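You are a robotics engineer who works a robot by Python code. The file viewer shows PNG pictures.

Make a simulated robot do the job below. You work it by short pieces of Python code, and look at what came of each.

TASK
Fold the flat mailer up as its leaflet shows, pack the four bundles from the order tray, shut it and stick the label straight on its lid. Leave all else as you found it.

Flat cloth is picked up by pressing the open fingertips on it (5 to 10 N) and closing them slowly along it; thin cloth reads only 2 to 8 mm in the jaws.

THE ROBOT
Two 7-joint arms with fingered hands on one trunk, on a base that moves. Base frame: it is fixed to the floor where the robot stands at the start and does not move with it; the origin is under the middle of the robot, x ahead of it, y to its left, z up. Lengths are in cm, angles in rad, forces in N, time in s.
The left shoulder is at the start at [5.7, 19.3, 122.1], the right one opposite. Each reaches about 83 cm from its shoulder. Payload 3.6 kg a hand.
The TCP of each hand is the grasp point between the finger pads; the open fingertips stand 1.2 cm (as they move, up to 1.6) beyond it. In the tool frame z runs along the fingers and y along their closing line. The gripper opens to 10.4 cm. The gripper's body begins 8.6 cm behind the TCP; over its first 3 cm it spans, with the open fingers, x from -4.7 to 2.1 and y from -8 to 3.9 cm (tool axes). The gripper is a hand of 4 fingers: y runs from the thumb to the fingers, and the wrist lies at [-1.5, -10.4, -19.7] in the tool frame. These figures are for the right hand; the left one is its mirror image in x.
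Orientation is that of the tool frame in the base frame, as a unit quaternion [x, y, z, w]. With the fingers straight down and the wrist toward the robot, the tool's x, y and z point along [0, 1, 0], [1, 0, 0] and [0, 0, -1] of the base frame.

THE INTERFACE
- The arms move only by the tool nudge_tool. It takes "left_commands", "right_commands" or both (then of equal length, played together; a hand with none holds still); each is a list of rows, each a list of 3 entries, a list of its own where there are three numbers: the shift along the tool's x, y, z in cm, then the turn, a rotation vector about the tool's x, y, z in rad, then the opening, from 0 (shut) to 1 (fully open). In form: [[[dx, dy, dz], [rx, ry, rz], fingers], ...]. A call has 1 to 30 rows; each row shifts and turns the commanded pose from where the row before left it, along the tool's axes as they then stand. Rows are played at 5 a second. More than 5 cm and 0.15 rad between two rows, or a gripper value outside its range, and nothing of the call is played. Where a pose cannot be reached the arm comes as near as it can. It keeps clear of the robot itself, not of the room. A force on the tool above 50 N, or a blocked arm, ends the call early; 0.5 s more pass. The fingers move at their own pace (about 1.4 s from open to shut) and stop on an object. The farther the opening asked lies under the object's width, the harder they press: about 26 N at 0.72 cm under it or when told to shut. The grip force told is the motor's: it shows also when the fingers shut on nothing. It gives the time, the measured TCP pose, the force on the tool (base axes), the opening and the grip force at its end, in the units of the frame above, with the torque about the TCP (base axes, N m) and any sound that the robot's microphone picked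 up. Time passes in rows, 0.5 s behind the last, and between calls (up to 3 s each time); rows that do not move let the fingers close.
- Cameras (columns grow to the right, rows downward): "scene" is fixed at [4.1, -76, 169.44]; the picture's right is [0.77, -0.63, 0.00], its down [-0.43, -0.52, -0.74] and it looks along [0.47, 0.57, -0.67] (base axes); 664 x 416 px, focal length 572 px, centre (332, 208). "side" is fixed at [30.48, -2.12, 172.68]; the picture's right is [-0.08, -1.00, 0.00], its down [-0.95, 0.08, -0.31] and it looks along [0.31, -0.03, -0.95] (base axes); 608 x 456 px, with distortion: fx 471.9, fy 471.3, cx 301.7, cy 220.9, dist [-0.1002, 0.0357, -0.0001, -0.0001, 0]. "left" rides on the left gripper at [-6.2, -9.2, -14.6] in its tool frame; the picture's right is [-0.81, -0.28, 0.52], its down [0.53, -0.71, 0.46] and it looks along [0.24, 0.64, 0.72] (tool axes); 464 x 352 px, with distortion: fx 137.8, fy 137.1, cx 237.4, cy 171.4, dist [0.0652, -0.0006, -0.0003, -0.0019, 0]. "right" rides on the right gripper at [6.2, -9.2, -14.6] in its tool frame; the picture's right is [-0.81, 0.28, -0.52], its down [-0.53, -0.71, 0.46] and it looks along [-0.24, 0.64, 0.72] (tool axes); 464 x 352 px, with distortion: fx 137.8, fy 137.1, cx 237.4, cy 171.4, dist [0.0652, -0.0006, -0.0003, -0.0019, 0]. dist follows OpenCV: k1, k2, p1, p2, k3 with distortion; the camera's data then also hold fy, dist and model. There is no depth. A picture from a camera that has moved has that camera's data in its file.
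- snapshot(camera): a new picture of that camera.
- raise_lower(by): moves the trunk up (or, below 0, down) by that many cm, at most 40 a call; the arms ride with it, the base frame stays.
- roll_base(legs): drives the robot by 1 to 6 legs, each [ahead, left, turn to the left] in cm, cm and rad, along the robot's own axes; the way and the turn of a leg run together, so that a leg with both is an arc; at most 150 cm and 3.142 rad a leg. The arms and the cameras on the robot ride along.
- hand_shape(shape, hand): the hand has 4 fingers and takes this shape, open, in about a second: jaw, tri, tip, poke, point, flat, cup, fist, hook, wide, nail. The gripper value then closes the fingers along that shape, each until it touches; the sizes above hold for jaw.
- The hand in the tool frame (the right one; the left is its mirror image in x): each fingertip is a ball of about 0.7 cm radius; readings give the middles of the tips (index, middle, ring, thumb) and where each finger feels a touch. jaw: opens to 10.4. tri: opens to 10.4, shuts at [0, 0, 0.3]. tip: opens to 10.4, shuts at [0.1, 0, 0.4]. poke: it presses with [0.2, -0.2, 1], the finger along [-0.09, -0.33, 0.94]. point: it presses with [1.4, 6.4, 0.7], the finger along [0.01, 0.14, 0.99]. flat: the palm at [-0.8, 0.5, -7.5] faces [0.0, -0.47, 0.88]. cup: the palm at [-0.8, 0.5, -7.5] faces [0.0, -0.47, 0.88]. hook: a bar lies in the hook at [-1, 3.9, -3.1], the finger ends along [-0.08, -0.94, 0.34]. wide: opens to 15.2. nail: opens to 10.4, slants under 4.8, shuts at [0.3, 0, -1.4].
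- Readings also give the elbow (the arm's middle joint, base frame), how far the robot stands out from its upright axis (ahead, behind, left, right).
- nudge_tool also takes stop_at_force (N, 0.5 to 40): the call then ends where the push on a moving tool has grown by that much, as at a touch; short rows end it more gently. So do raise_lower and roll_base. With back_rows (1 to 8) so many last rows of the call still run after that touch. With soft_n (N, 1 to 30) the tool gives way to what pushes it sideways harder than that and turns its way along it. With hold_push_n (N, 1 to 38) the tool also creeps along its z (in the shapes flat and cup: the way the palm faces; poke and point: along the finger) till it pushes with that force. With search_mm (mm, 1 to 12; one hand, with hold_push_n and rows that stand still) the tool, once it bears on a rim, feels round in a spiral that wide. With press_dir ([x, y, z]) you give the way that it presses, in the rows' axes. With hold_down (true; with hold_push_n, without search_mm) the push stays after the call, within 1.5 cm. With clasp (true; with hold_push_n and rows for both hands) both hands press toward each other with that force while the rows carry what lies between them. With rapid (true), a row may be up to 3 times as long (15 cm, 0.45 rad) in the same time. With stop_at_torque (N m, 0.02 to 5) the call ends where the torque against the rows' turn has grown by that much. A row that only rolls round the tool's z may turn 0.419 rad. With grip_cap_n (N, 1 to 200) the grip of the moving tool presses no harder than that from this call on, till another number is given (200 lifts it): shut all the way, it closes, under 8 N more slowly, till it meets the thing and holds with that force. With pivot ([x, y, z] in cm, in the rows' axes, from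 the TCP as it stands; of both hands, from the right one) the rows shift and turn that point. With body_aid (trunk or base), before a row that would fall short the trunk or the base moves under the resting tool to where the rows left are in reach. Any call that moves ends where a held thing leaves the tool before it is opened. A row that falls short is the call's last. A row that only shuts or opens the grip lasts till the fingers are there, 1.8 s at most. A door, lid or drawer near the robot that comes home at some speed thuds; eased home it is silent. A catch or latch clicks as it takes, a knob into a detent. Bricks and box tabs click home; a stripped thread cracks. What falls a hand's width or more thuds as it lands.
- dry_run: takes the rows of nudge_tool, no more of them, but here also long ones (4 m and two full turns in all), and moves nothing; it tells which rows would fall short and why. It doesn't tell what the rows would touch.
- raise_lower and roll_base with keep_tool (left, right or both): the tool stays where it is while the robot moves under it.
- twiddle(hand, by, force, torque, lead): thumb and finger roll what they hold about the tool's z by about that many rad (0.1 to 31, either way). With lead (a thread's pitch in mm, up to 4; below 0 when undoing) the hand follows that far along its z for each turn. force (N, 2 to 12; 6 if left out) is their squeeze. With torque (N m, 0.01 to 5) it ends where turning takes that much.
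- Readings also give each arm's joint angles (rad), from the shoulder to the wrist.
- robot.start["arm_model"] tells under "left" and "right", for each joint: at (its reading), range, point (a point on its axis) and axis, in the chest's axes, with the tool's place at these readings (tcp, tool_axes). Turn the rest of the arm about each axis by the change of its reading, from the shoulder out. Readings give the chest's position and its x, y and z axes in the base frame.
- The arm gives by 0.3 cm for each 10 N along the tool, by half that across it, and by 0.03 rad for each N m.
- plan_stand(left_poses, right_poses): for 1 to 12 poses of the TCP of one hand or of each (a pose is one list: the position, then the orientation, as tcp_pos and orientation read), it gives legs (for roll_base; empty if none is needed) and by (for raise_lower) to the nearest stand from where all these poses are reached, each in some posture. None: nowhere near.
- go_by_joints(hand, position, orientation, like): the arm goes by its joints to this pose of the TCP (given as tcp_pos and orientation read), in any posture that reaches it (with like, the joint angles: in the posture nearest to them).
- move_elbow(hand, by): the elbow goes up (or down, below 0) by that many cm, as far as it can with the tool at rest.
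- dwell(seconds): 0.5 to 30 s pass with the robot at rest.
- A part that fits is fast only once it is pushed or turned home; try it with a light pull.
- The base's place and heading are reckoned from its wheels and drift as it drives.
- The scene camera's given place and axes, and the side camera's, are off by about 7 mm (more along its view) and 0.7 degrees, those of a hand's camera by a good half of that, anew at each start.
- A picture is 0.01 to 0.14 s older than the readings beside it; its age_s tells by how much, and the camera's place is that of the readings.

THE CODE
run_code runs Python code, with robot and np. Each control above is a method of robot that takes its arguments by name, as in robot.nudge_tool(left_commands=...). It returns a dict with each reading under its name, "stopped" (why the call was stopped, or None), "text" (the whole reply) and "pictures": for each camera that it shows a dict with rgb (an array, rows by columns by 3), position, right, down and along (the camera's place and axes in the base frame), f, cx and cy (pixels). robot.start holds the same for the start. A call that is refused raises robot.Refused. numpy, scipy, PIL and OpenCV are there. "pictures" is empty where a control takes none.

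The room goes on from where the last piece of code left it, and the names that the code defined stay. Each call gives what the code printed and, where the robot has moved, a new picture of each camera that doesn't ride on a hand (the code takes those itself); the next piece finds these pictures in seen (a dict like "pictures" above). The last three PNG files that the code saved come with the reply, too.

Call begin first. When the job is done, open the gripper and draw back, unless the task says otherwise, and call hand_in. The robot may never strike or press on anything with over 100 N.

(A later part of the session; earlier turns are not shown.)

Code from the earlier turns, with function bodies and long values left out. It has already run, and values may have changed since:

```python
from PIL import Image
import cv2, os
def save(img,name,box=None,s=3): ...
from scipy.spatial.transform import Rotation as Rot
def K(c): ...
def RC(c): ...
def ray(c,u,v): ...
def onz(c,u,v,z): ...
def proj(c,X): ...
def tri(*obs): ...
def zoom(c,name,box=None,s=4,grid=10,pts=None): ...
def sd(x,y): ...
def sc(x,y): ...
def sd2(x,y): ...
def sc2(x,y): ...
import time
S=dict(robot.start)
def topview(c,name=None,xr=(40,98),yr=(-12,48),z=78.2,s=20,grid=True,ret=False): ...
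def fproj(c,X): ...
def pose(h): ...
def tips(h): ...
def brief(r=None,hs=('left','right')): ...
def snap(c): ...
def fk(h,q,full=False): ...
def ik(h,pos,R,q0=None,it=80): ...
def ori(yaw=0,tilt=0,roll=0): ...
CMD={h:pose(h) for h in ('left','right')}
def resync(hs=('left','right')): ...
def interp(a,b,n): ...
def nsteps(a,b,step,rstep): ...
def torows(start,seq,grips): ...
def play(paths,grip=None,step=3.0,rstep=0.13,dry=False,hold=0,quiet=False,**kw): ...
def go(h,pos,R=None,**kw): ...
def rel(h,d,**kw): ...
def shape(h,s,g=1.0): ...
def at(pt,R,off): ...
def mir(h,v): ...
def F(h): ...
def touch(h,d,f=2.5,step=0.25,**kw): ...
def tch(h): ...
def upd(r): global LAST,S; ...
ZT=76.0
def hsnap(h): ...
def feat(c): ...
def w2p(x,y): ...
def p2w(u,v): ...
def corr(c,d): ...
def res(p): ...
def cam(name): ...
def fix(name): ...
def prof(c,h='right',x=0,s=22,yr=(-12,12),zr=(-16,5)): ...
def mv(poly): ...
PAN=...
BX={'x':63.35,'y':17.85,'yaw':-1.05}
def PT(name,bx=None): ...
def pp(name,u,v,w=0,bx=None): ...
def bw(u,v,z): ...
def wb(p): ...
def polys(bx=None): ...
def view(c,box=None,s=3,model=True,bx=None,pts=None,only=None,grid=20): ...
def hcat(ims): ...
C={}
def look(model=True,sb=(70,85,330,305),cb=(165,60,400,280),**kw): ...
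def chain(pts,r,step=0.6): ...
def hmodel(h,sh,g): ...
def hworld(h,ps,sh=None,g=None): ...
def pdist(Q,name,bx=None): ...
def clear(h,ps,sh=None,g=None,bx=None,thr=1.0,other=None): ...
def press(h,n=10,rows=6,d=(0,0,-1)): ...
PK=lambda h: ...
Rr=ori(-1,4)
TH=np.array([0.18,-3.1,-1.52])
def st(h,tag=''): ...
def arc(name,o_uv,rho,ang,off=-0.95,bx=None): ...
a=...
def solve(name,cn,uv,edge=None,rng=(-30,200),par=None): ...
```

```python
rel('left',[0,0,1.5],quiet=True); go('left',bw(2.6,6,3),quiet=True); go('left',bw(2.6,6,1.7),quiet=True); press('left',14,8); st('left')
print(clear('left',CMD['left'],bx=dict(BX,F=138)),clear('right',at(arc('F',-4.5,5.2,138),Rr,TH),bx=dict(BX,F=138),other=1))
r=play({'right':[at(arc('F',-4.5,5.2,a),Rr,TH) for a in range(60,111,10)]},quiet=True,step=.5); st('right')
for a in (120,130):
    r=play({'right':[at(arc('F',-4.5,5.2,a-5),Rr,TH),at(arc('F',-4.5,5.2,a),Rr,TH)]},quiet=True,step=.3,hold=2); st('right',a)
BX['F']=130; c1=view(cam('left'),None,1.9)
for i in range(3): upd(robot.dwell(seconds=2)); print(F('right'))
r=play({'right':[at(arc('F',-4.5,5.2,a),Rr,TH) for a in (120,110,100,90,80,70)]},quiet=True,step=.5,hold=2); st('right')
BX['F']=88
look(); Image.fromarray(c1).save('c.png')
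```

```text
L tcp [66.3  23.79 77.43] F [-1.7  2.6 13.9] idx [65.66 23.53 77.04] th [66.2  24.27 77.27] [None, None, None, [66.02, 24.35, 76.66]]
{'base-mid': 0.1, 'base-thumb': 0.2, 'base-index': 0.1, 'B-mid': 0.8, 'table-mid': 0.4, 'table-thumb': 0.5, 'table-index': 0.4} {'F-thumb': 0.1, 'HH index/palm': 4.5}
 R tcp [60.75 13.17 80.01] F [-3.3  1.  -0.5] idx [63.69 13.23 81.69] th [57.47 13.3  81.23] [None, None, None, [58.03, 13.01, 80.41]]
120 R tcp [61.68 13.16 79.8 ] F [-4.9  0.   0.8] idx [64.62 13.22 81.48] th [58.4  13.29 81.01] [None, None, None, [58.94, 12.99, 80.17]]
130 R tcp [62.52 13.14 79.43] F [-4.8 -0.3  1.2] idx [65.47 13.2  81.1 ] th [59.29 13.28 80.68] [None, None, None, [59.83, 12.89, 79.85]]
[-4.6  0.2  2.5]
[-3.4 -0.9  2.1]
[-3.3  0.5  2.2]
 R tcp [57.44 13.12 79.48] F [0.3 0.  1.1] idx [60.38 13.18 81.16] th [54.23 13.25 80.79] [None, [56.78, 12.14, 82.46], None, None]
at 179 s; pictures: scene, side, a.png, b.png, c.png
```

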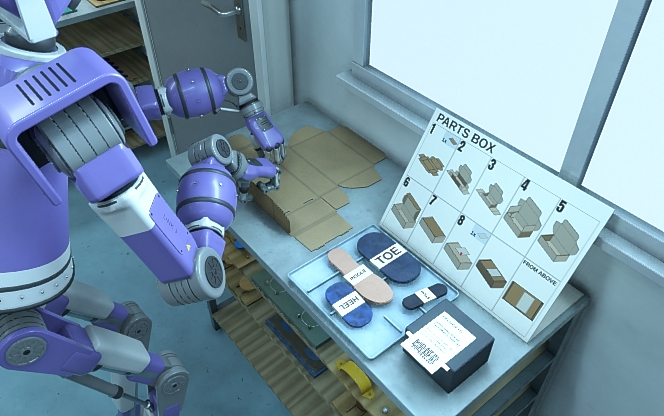

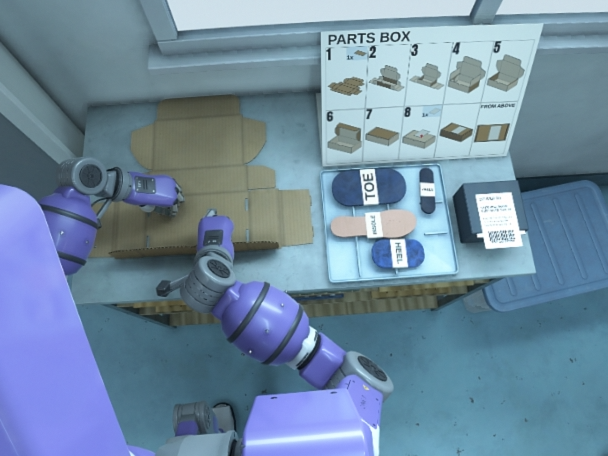

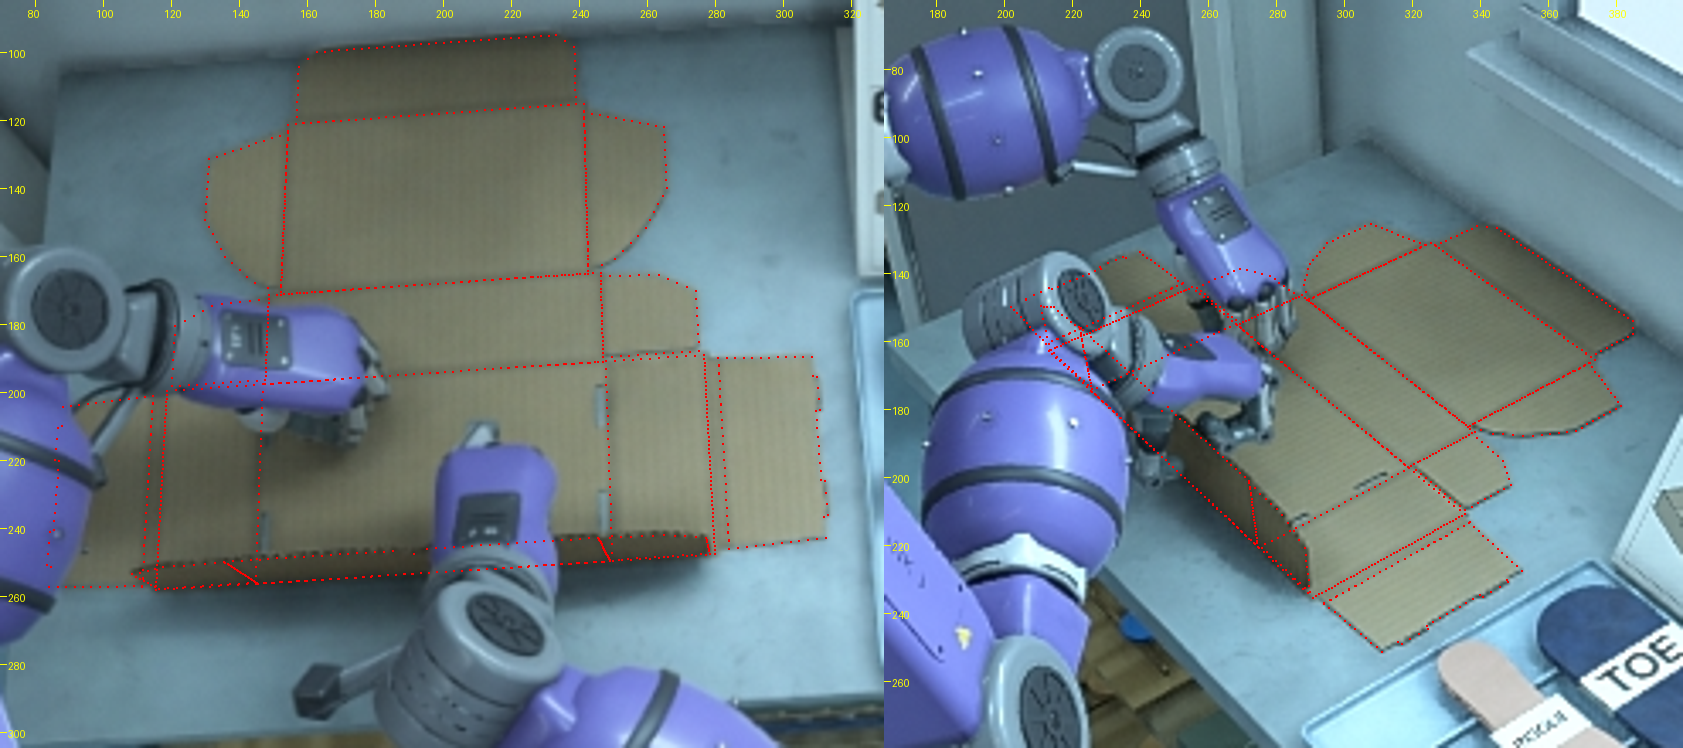

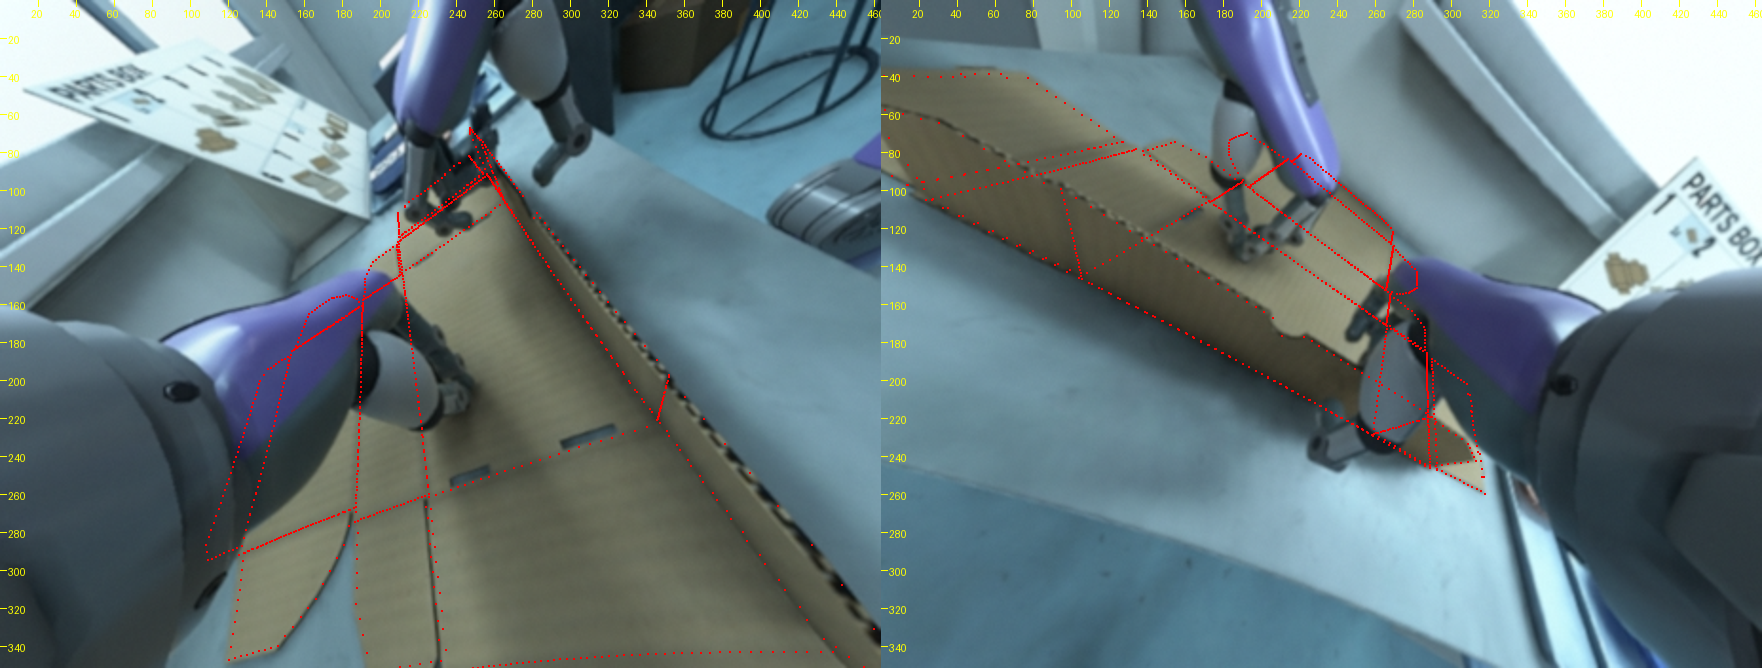

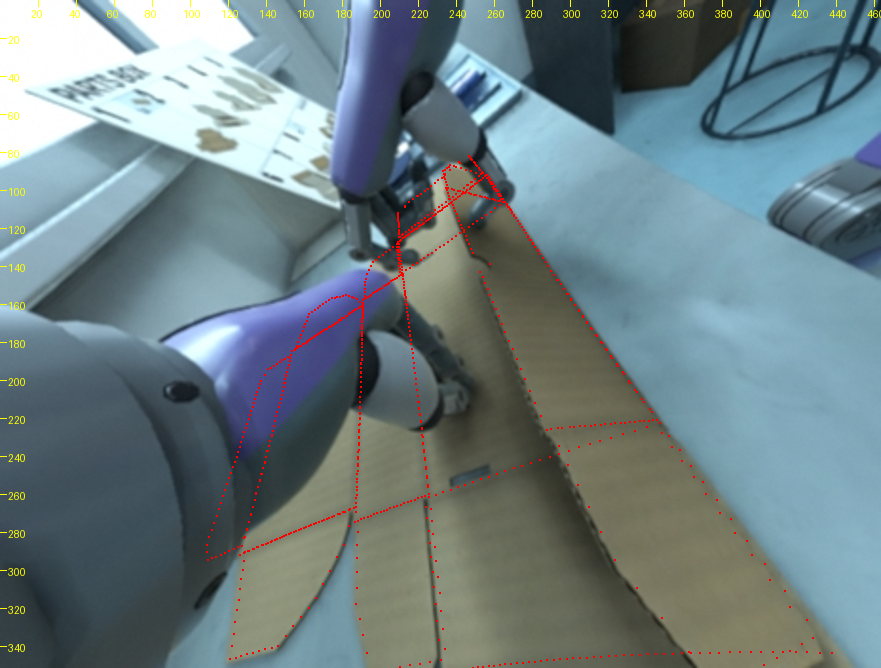

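```python
rel('right',[0.8,0,0],quiet=True); rel('right',[0,0,5],quiet=True,step=1.5); rel('right',[0,-12,3],quiet=True)
go('left',bw(2,2,4),quiet=True) if False else None
rel('left',[0,0,1.5],quiet=True); go('left',bw(2,1,3),quiet=True); go('left',bw(2,1,1.7),quiet=True); press('left',8,6); st('left')
Rq=CMD['left'][1]
r=rel('left',[-5,0,0],step=.5,hold_push_n=8,press_dir=[float(x) for x in Rq.inv().apply([0,0,-1])],quiet=True); st('left')
rel('left',[0,0,6],quiet=True); rel('left',[0,14,3],quiet=True)
BX['x']-=5; BX['F']=89
look()
```

```text
L tcp [65.21 18.49 77.32] F [-2.5  2.2  7.8] idx [64.57 18.23 76.93] th [65.12 19.01 77.13] None
 L tcp [60.41 18.49 77.46] F [ 2.2 -0.6  7.6] idx [59.87 18.27 77.08] th [60.49 18.87 77.28] None
at 190 s; pictures: scene, side, a.png, b.png
```

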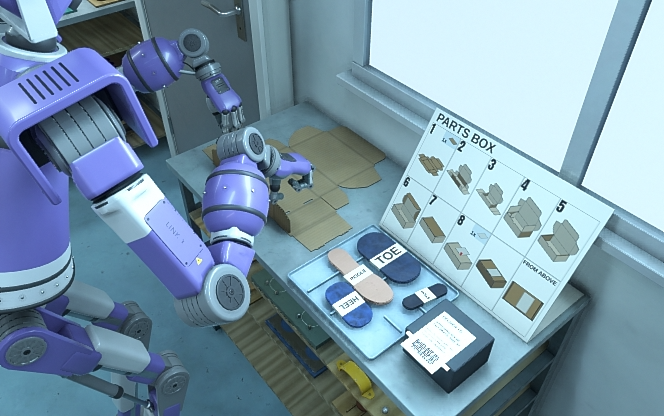

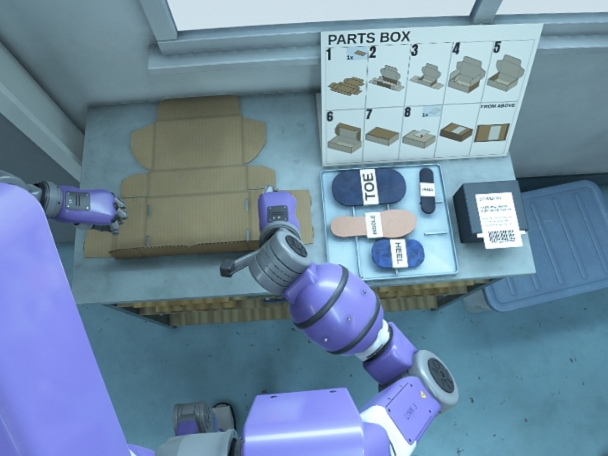

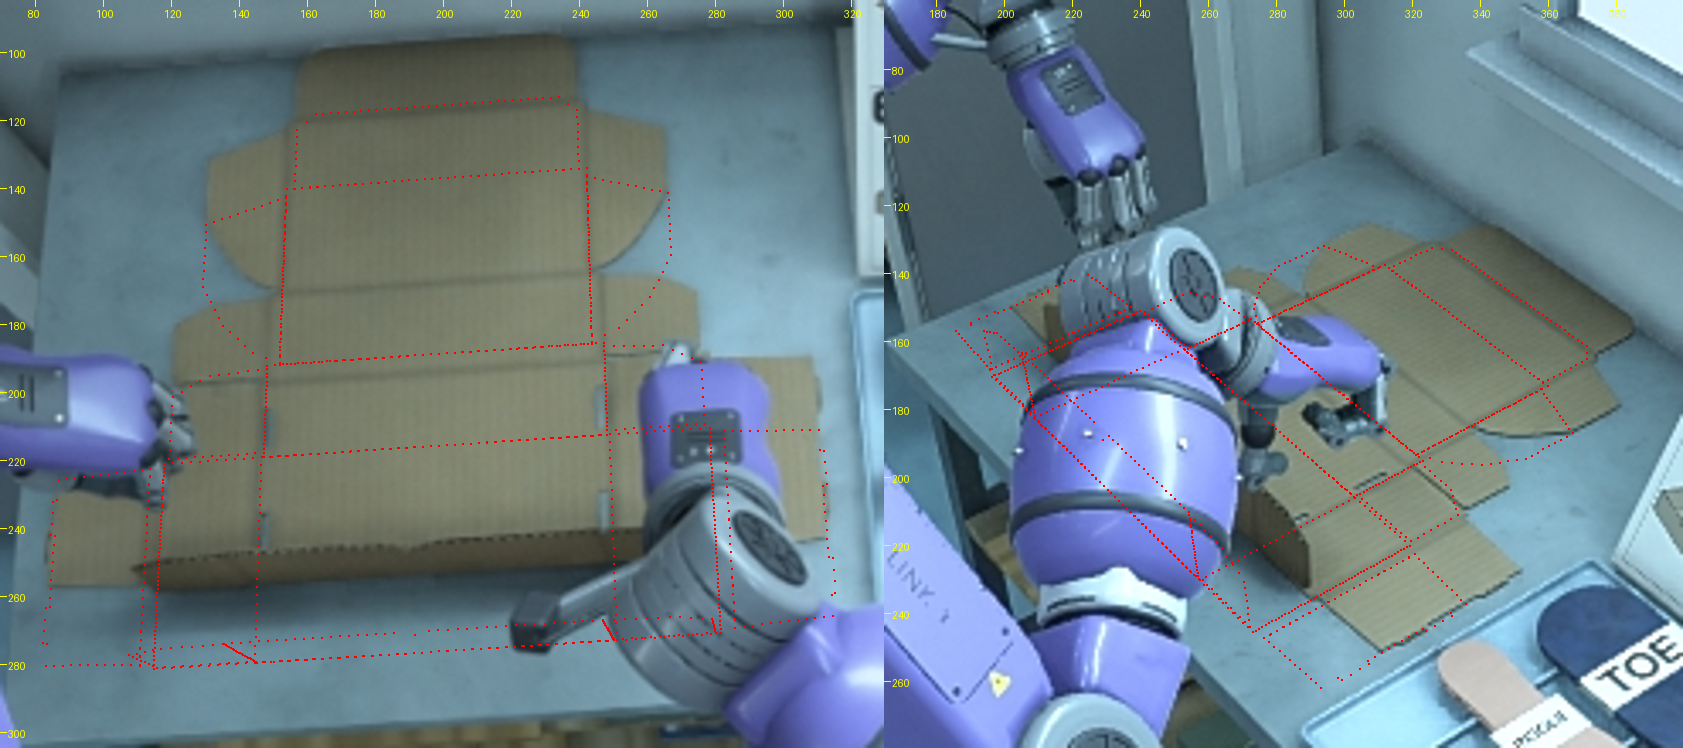

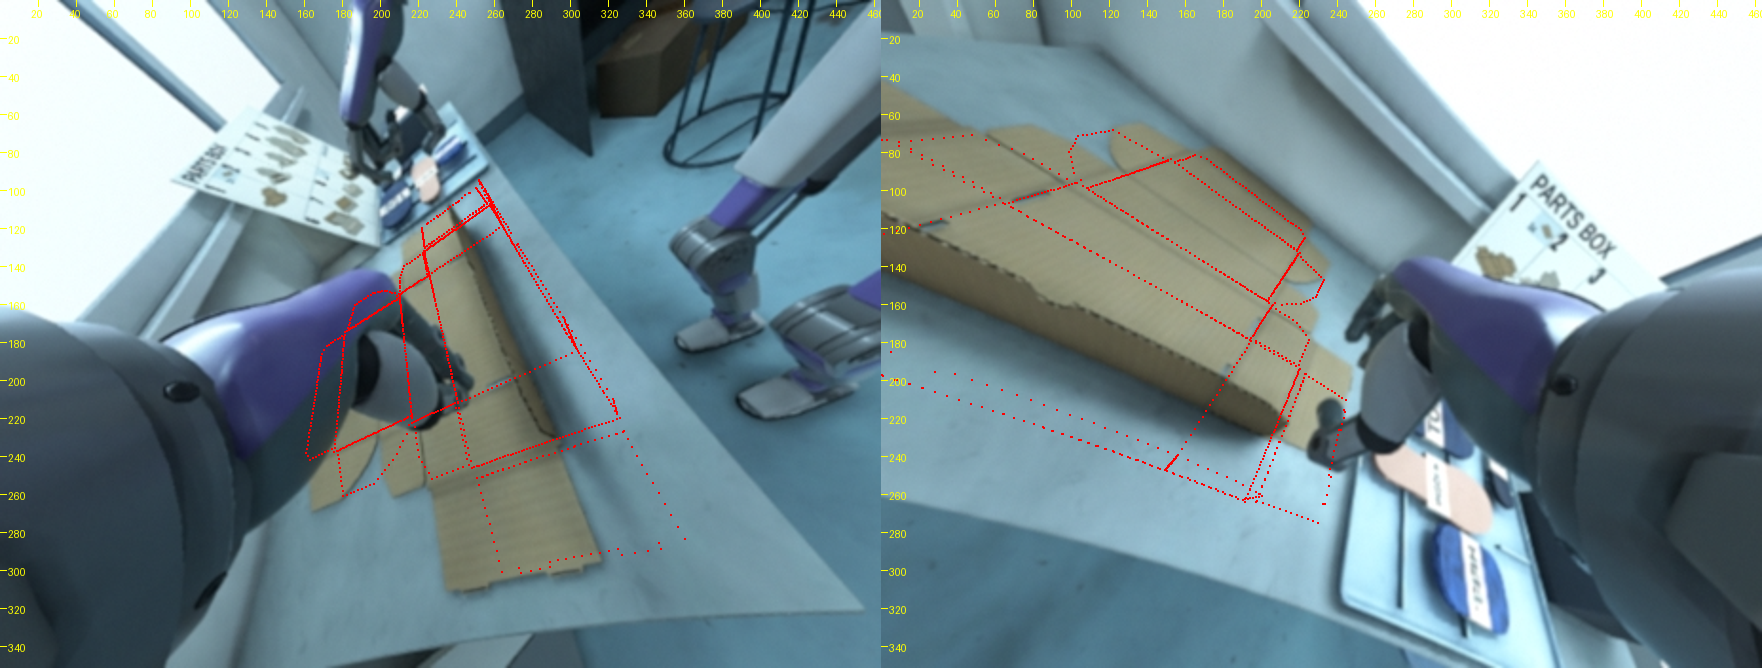

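```python
BX['x']+=5; BX['F']=90
rel('right',[0,-4,2],quiet=True)
R0=ori(-1,0)
p=bw(-6.65+2.0-5.85,-1.1,2.0)
pth={'left':[(p+[0,8,10],ori(-20,0)),(p+[0,0,8],R0),(p,R0)]}
print(clear('left',(p,R0),'jaw',1,other=1)); print(play(pth,dry=True))
r=play(pth,grip=1,quiet=True,step=2); st('left')
r=rel('left',[-6.1,0,0],step=.4,quiet=True); st('left'); brief(r)
rel('left',[1,0,0],quiet=True); rel('left',[0,0,7],quiet=True); go('left',[58,36,90],ori(-15,0),quiet=True)
BX['x']-=5
look()
```

```text
{'base-mid': 0.7, 'base-index': 0.7, 'F-mid': 0.3, 'F-index': 0.2, 'HH cam/cam': 8.6}
every row is in reach
left fingertips at the last pose, as now bent (base frame): [[52.8, 16.3, 77.2], [52.8, 18.1, 77.3], [53.1, 19.7, 77.6], [52.2, 17.1, 77.4]]
 L tcp [52.7  17.1  77.55] F [ 0.6 -1.1 -0.6] idx [58.6  16.36 77.15] th [46.72 17.28 77.48] None
 L tcp [46.64 16.96 77.79] F [-0.6  0.  -0.7] idx [52.59 16.09 77.53] th [40.66 17.14 77.73] None
L [46.64 16.96 77.79] F [-0.6  0.  -0.7] T [-0.01  0.    0.02] w 9.54 g 0.2 q [ 0.38  0.27 -0.94  2.12 -0.37 -1.51  0.91]
R [58.14 -2.56 89.26] F [ 0.4 -0.3  0.6] T [0.   0.   0.02] w 4.71 g 0.0 q [ 0.55  0.73 -0.41  2.3   0.29 -1.46  0.74]
at 206 s; pictures: scene, side, a.png, b.png
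```

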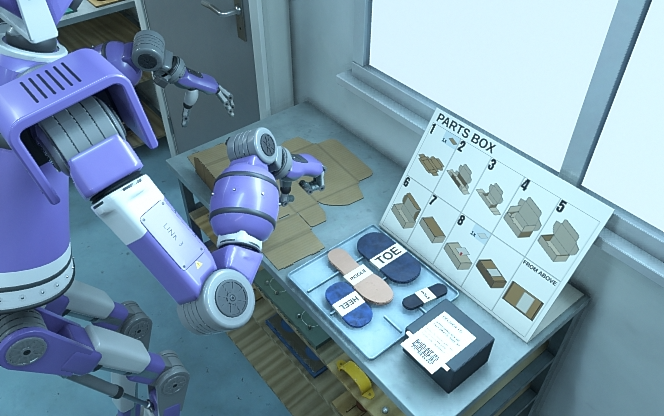

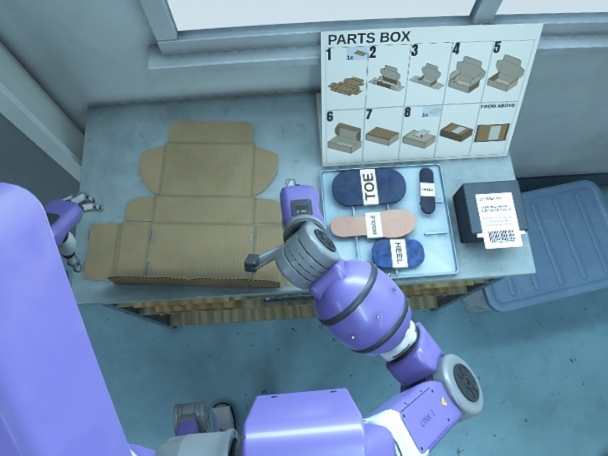

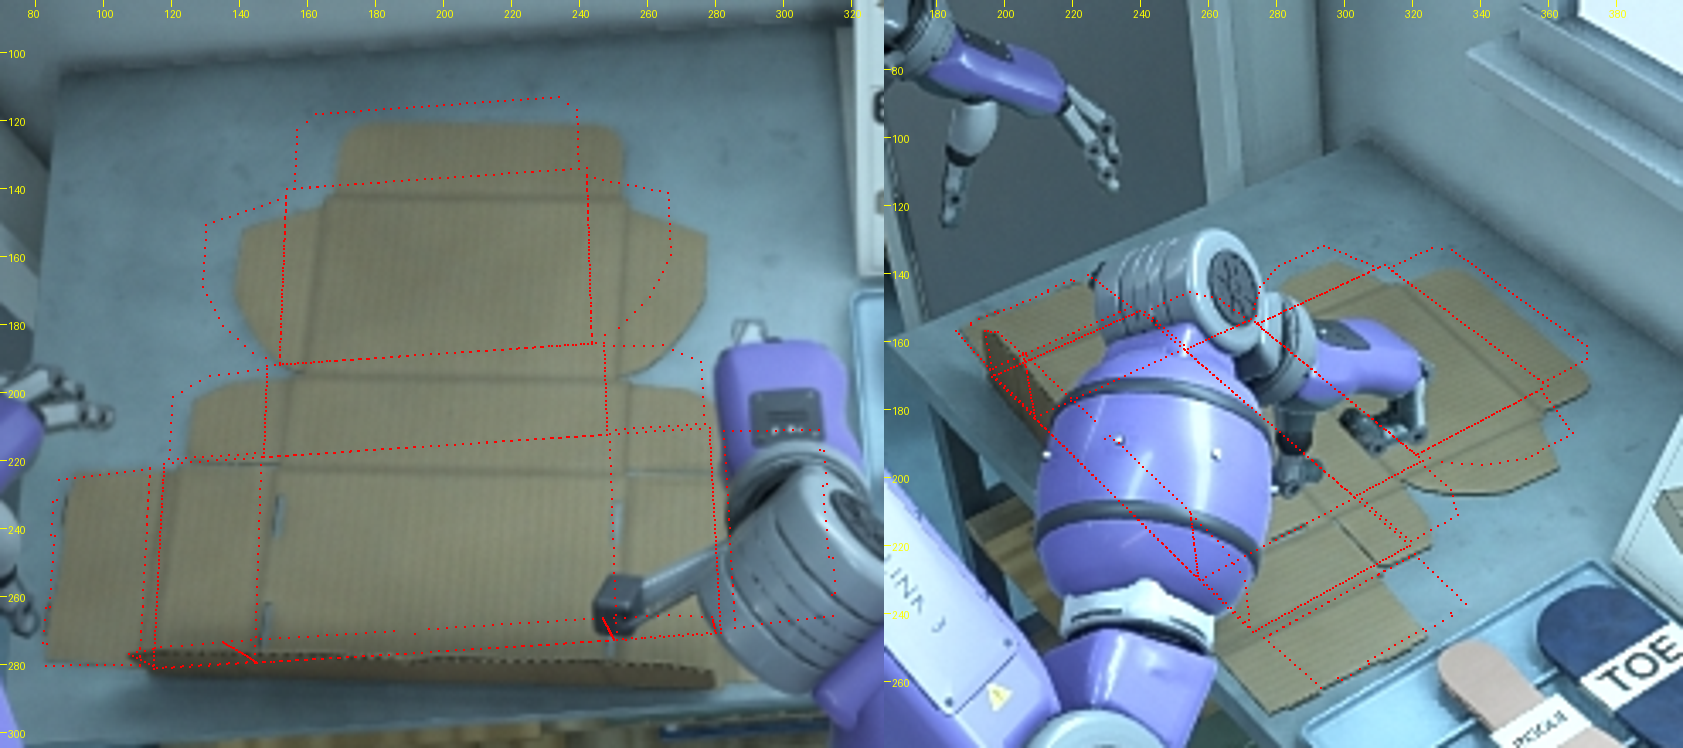

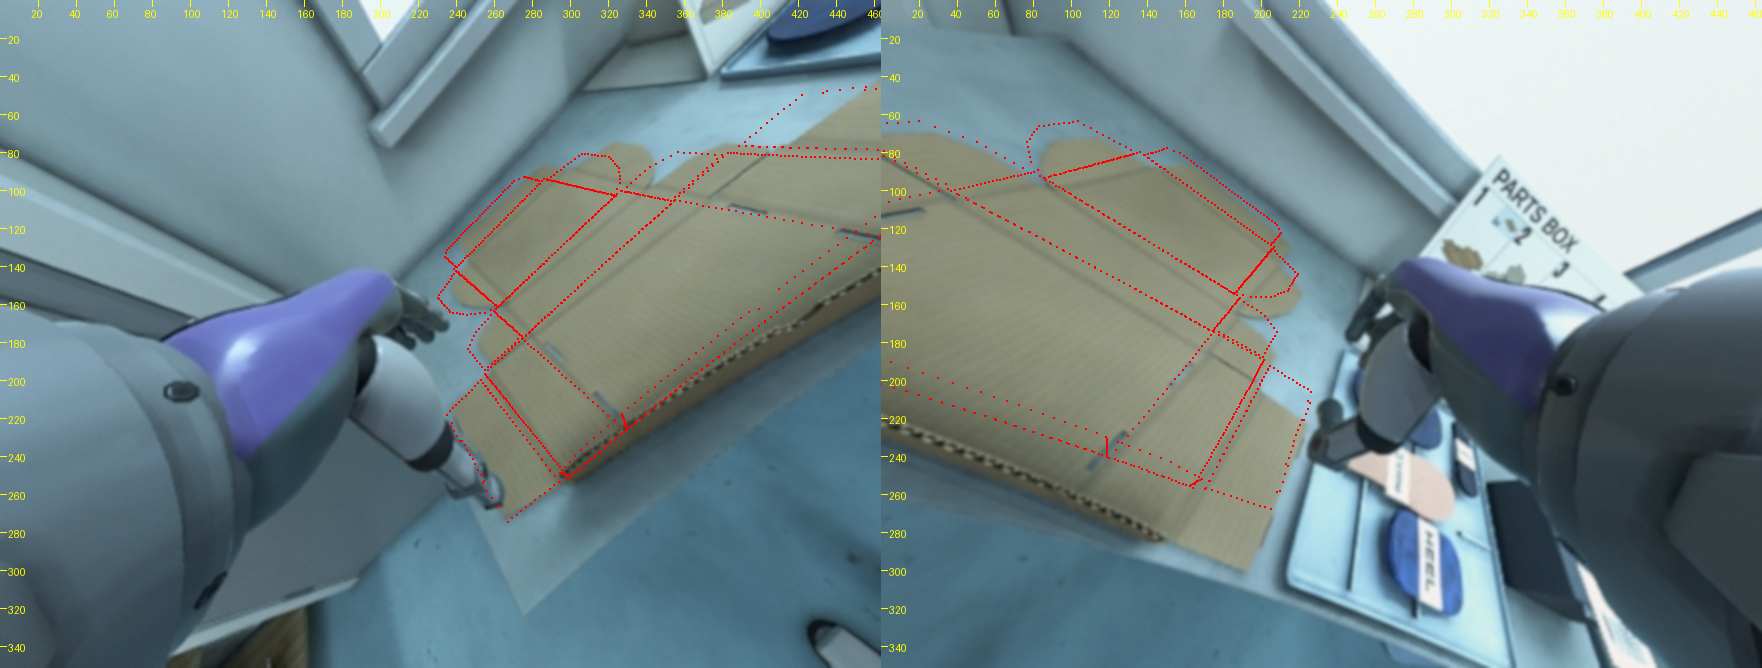

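```python
from scipy.optimize import minimize
def robmask(c):
    m=np.zeros(c['rgb'].shape[:2],np.uint8)
    for h in ('left','right'):
        Q,r,lab=hworld(h,pose(h)); 
        pts=fk(h,S[h+'_joint angles'],True)[2]
        arm=np.array(chain([pts[1],pts[3],pts[5]],[7,7,6.5],2))
        if c['h']==h: keep=lab!='cam'; Q,r=Q[keep],r[keep]
        else: Q=np.vstack([Q,arm[:,:3]]); r=np.r_[r,arm[:,3]]
        d=(Q-c['position'])@np.array(c['along']); uv=fproj(c,Q); dist=np.linalg.norm(Q-c['position'],axis=1)
        for (u,v),dd,rr,di in zip(uv,d,r,dist):
            if dd>2 and abs(u)<3000: cv2.circle(m,(int(u),int(v)),int(c['f']*(rr+.4)/dd*(di/dd)**.5)+2,1,-1)
    return m
def cardness(c):
    im=c['rgb'].astype(np.float32); f=(im[...,0]-im[...,2])/(im.sum(2)+30)
    th={'side':-0.025,'scene':-0.03,'left':-0.015,'right':-0.015}[c['h']]
    p=np.clip(.5+(f-th)/0.11,0,1)
    w=1-robmask(c).astype(np.float32); w[(im[...,2]-im[...,1])>38]=0
    return p,w
def render(c,bx,ss=2):
    H,W=c['rgb'].shape[:2]; m=np.zeros((H*ss,W*ss),np.uint8)
    for k,Pq in polys(bx).items():
        E=np.concatenate([np.linspace(a,b,6,endpoint=False) for a,b in zip(Pq,np.roll(Pq,-1,0))]); uv=fproj(c,E); uv=uv[uv[:,0]>-9000]
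        if len(uv)>2: cv2.fillPoly(m,[np.round(((uv+.5)*ss-.5)*16).astype(np.int32)],255,cv2.LINE_AA,4)
    return cv2.resize(m,(W,H),interpolation=cv2.INTER_AREA).astype(np.float32)/255
def fit(keys,cams=('side','scene','left','right'),apply=True):
    D=[]
    for n in cams:
        p,w=cardness(C[n]); near=cv2.dilate((render(C[n],BX)>0).astype(np.uint8),np.ones((31,31),np.uint8))
        tb=np.zeros(p.shape,np.uint8)
        E=np.concatenate([np.linspace(a,b,30) for a,b in (([47.9,-9,ZT],[48.3,44.3,ZT]),([48.3,44.3,ZT],[94,44,ZT]),([94,44,ZT],[94,44,ZT+30]),([94,44,ZT+30],[94,-9,ZT+30]),([94,-9,ZT+30],[94,-9,ZT]),([94,-9,ZT],[47.9,-9,ZT]))]); uv=fproj(C[n],E); uv=uv[uv[:,0]>-9000]
        cv2.fillPoly(tb,[np.round(uv).astype(np.int32)],1)
        D.append((C[n],p,w*near*tb))
    sc=np.array([.3 if k in('x','y','dz') else 1 if k in('yaw','pitch','roll') else 3 for k in keys]); x0=np.array([BX.get(k,0) for k in keys],float)
    for blur in (4,1.5):
        B=[cv2.GaussianBlur(p*w,(0,0),blur) for c,p,w in D]
        def res(x):
            b=dict(BX,**dict(zip(keys,x0+x*sc)))
            return np.concatenate([(cv2.GaussianBlur(render(c,b)*w,(0,0),blur)-pb)[::2,::2].ravel() for (c,p,w),pb in zip(D,B)]+[x*0.02])
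        x=np.zeros(len(keys))
        for it in range(6):
            r0=res(x); J=np.array([(res(x+e*.5)-res(x-e*.5)) for e in np.eye(len(keys))]).T
            dx=-np.linalg.solve(J.T@J+1e-3*np.eye(len(keys)),J.T@r0); x+=np.clip(dx,-4,4)
            if np.abs(dx).max()<.05: break
        x0=x0+x*sc
    out={k:round(float(v),2) for k,v in zip(keys,x0)}; print('fit',out,'+-',np.round(sc/np.sqrt(np.diag(J.T@J)),2))
    if apply: BX.update(out)
def show(model=True,sb=(70,105,330,315),cb=(150,70,390,290),**kw):
    Image.fromarray(hcat([view(C['side'],sb,3.4,model,**kw),view(C['scene'],cb,3.4,model,**kw)])).save('a.png')
    Image.fromarray(hcat([view(C['left'],None,1.9,model,**kw),view(C['right'],None,1.9,model,**kw)])).save('b.png')
def look(keys=None,**kw):
    for n in ('side','scene','left','right'): C[n]=cam(n)
    if keys: fit(keys)
    show(**kw)
BX.update(x=57.5,y=17.3,yaw=-5.5)
t=time.time(); fit(['x','y','yaw','F']); print(time.time()-t); show()
Image.fromarray(hcat([(np.dstack([cardness(C[n])[0],cardness(C[n])[1]*.4,render(C[n],BX)])*255).astype(np.uint8) for n in C])).save('c.png')
```

```text
fit {'x': 56.52, 'y': 17.6, 'yaw': -6.2, 'F': 110.15} +- [  0.02   0.04   0.08 146.74]
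7.878475666046143
at 206 s; pictures: a.png, b.png
```

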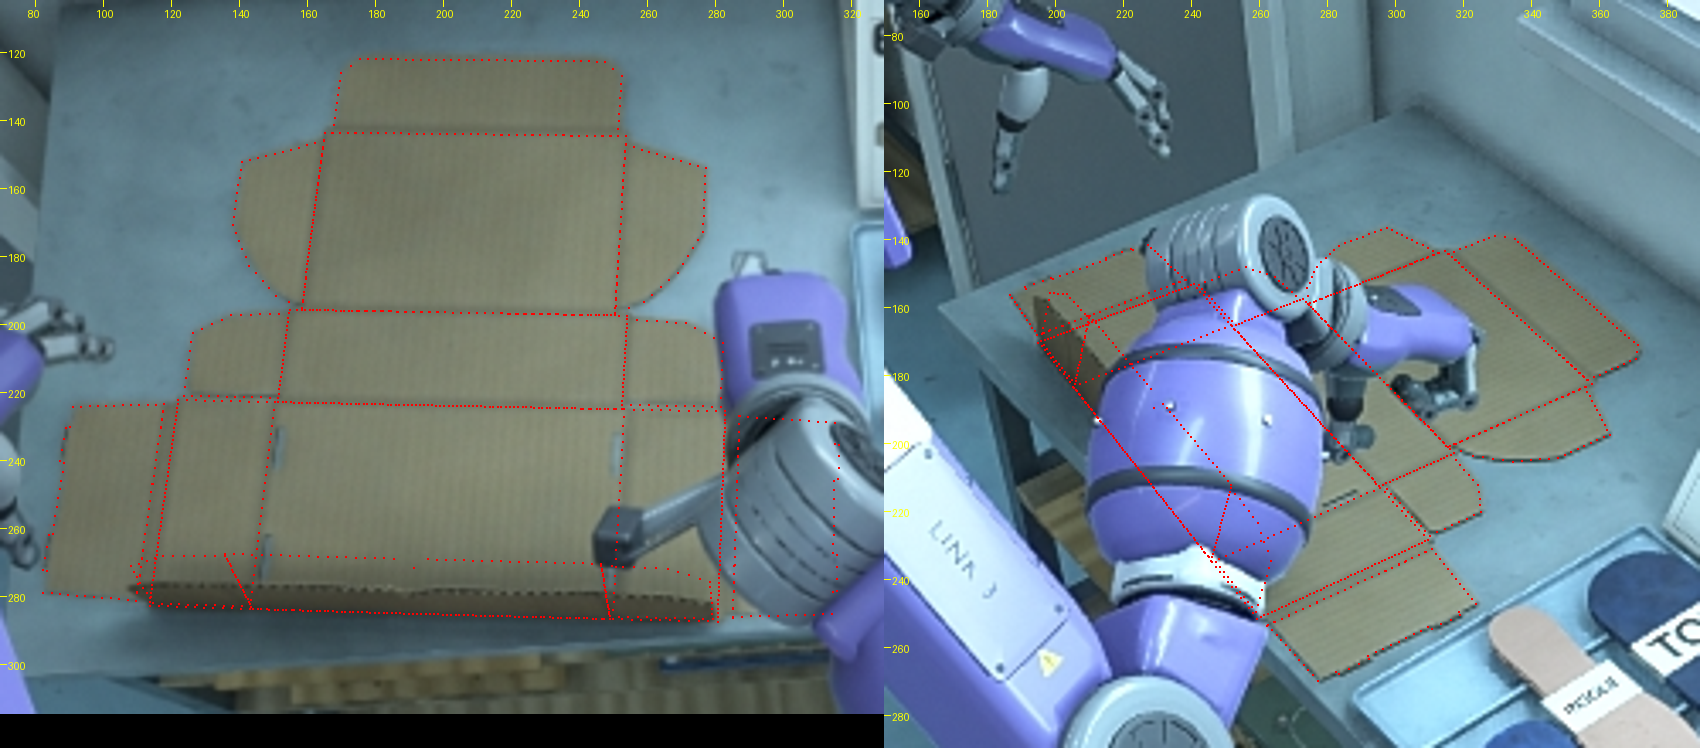

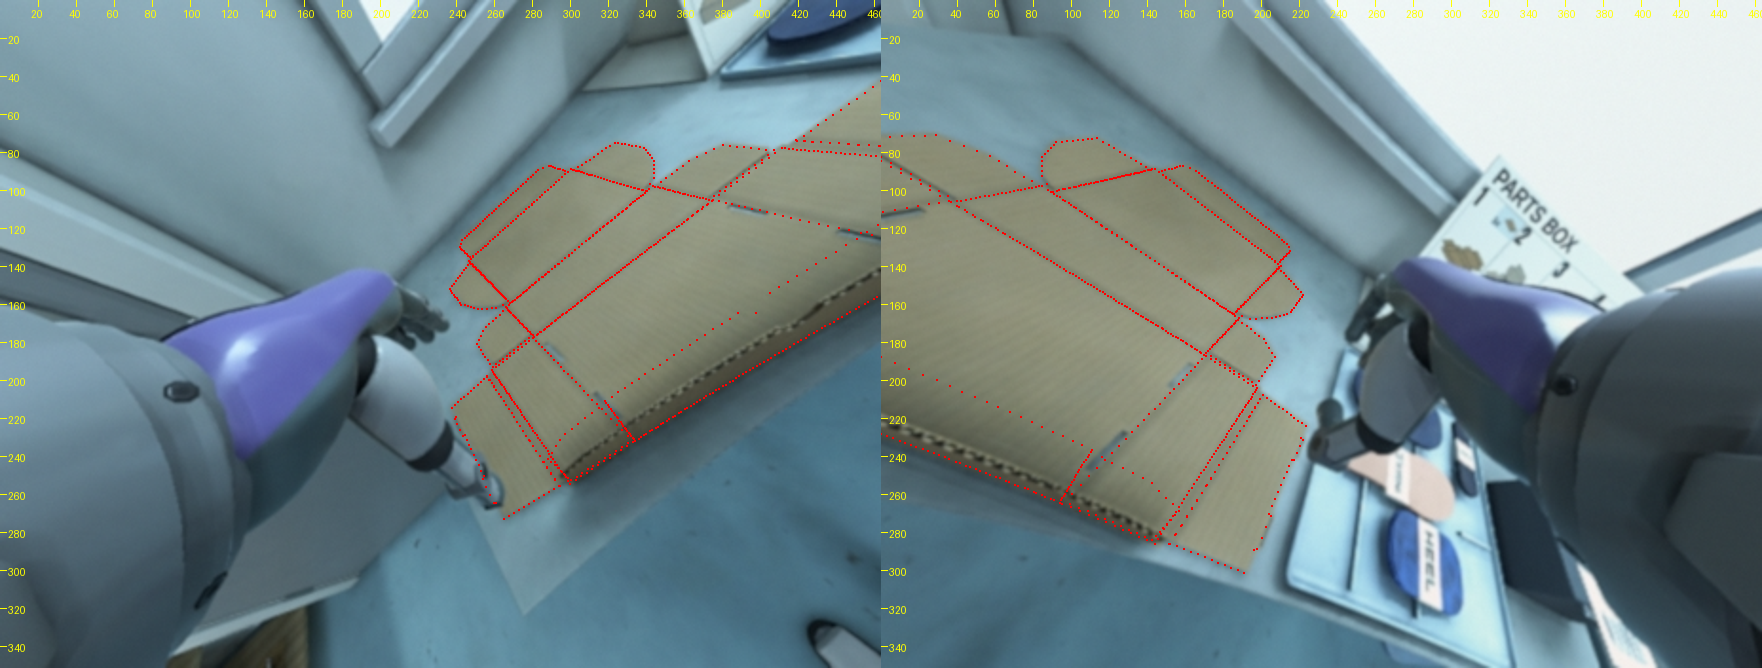

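```python
BX['F']=90
def bo(yaw=0,tilt=0,roll=0): return ori(yaw+BX['yaw'],tilt,roll)
def bd(u,v,z=0): return Rot.from_euler('z',BX['yaw'],degrees=True).apply([u,v,z])
shape('right','jaw'); shape('left','nail')
Rr=bo(80,0); pr=(bw(1.8,0.5,1.9),Rr)
IDX=lambda h: mir(h,[0.15,3.02,-1.39]); THB=lambda h: mir(h,[0.18,-3.1,-1.52])
Rl=bo(14,-5); pl=at(bw(24.39+1.5,12.6+.4,1.5),Rl,IDX('left'))
print(clear('right',pr,'jaw',1,bx=dict(BX,B=70)),clear('left',pl,'nail',.45,other=[pr,'jaw',1]))
pth={'right':[(pr[0]+[0,-6,10],bo(50)),(pr[0]+[0,0,6],Rr),pr],'left':[(pl[0]+[-8,3,10],Rl),(pl[0]+[0,0,5],Rl),pl]}
t=play(pth,dry=True);print(t)
if 'every row' in t:
    r=play(pth,grip={'left':.45,'right':1},quiet=True); press('right',20,12); st('right'); print(S['right_fingertips'])
    r=touch('left',[0,0,-1.2],f=3,step=.12); st('left'); brief(r)
    look()
```

```text
{'base-mid': 0.6, 'base-thumb': 0.7, 'base-index': 0.6, 'B-mid': 0.8, 'table-mid': 0.9, 'table-index': 0.9} {'table-index': 0.8, 'HH cam/mid': 8.9}
every row is in reach
left fingertips at the last pose, as now bent (base frame): [[86.1, 28.3, 75.0], [80.3, 28.3, 80.5], [79.8, 29.9, 81.3], [74.5, 26.7, 76.2]]
right fingertips at the last pose, as now bent (base frame): [[59.5, 23.6, 77.5], [61.1, 23.2, 77.4], [62.7, 22.8, 77.8], [56.7, 12.2, 77.7]]
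 R tcp [58.62 17.78 77.11] F [-3.  -5.  18.5] idx [59.63 23.65 77.  ] th [57.02 12.17 76.81] [None, [61.29, 24.06, 76.19], None, [56.66, 11.71, 76.25]]
[[0.65, 5.92, 0.23], [-1.19, 6.28, 0.27], [-2.68, 6.0, 0.05], [0.0, -5.84, 0.17]]
 L tcp [80.4  27.51 75.56] F [ 0.6 -0.6  2.8] idx [83.48 27.72 76.71] th [77.55 26.96 77.36] [[83.2, 27.39, 75.89], None, None, None]
STOPPED: stopped in row 6 (left hand): the force on the tool changed by as much as was asked; the commanded pose now lies on the row's line, as far along as the tool got
L [80.4  27.51 75.56] F [ 0.6 -0.6  2.8] T [-0.03 -0.09 -0.02] w 4.67 g 0.1 q [ 1.24  0.02 -0.56  0.66  0.13 -0.93  0.57]
R [58.62 18.11 77.38] F [-0.2 -0.8 19.7] T [ 0.44 -0.21 -0.05] w 9.29 g 0.0 q [ 0.93  0.41 -0.9   1.6   0.97 -1.03 -0.56]
at 222 s; pictures: scene, side, a.png, b.png
```

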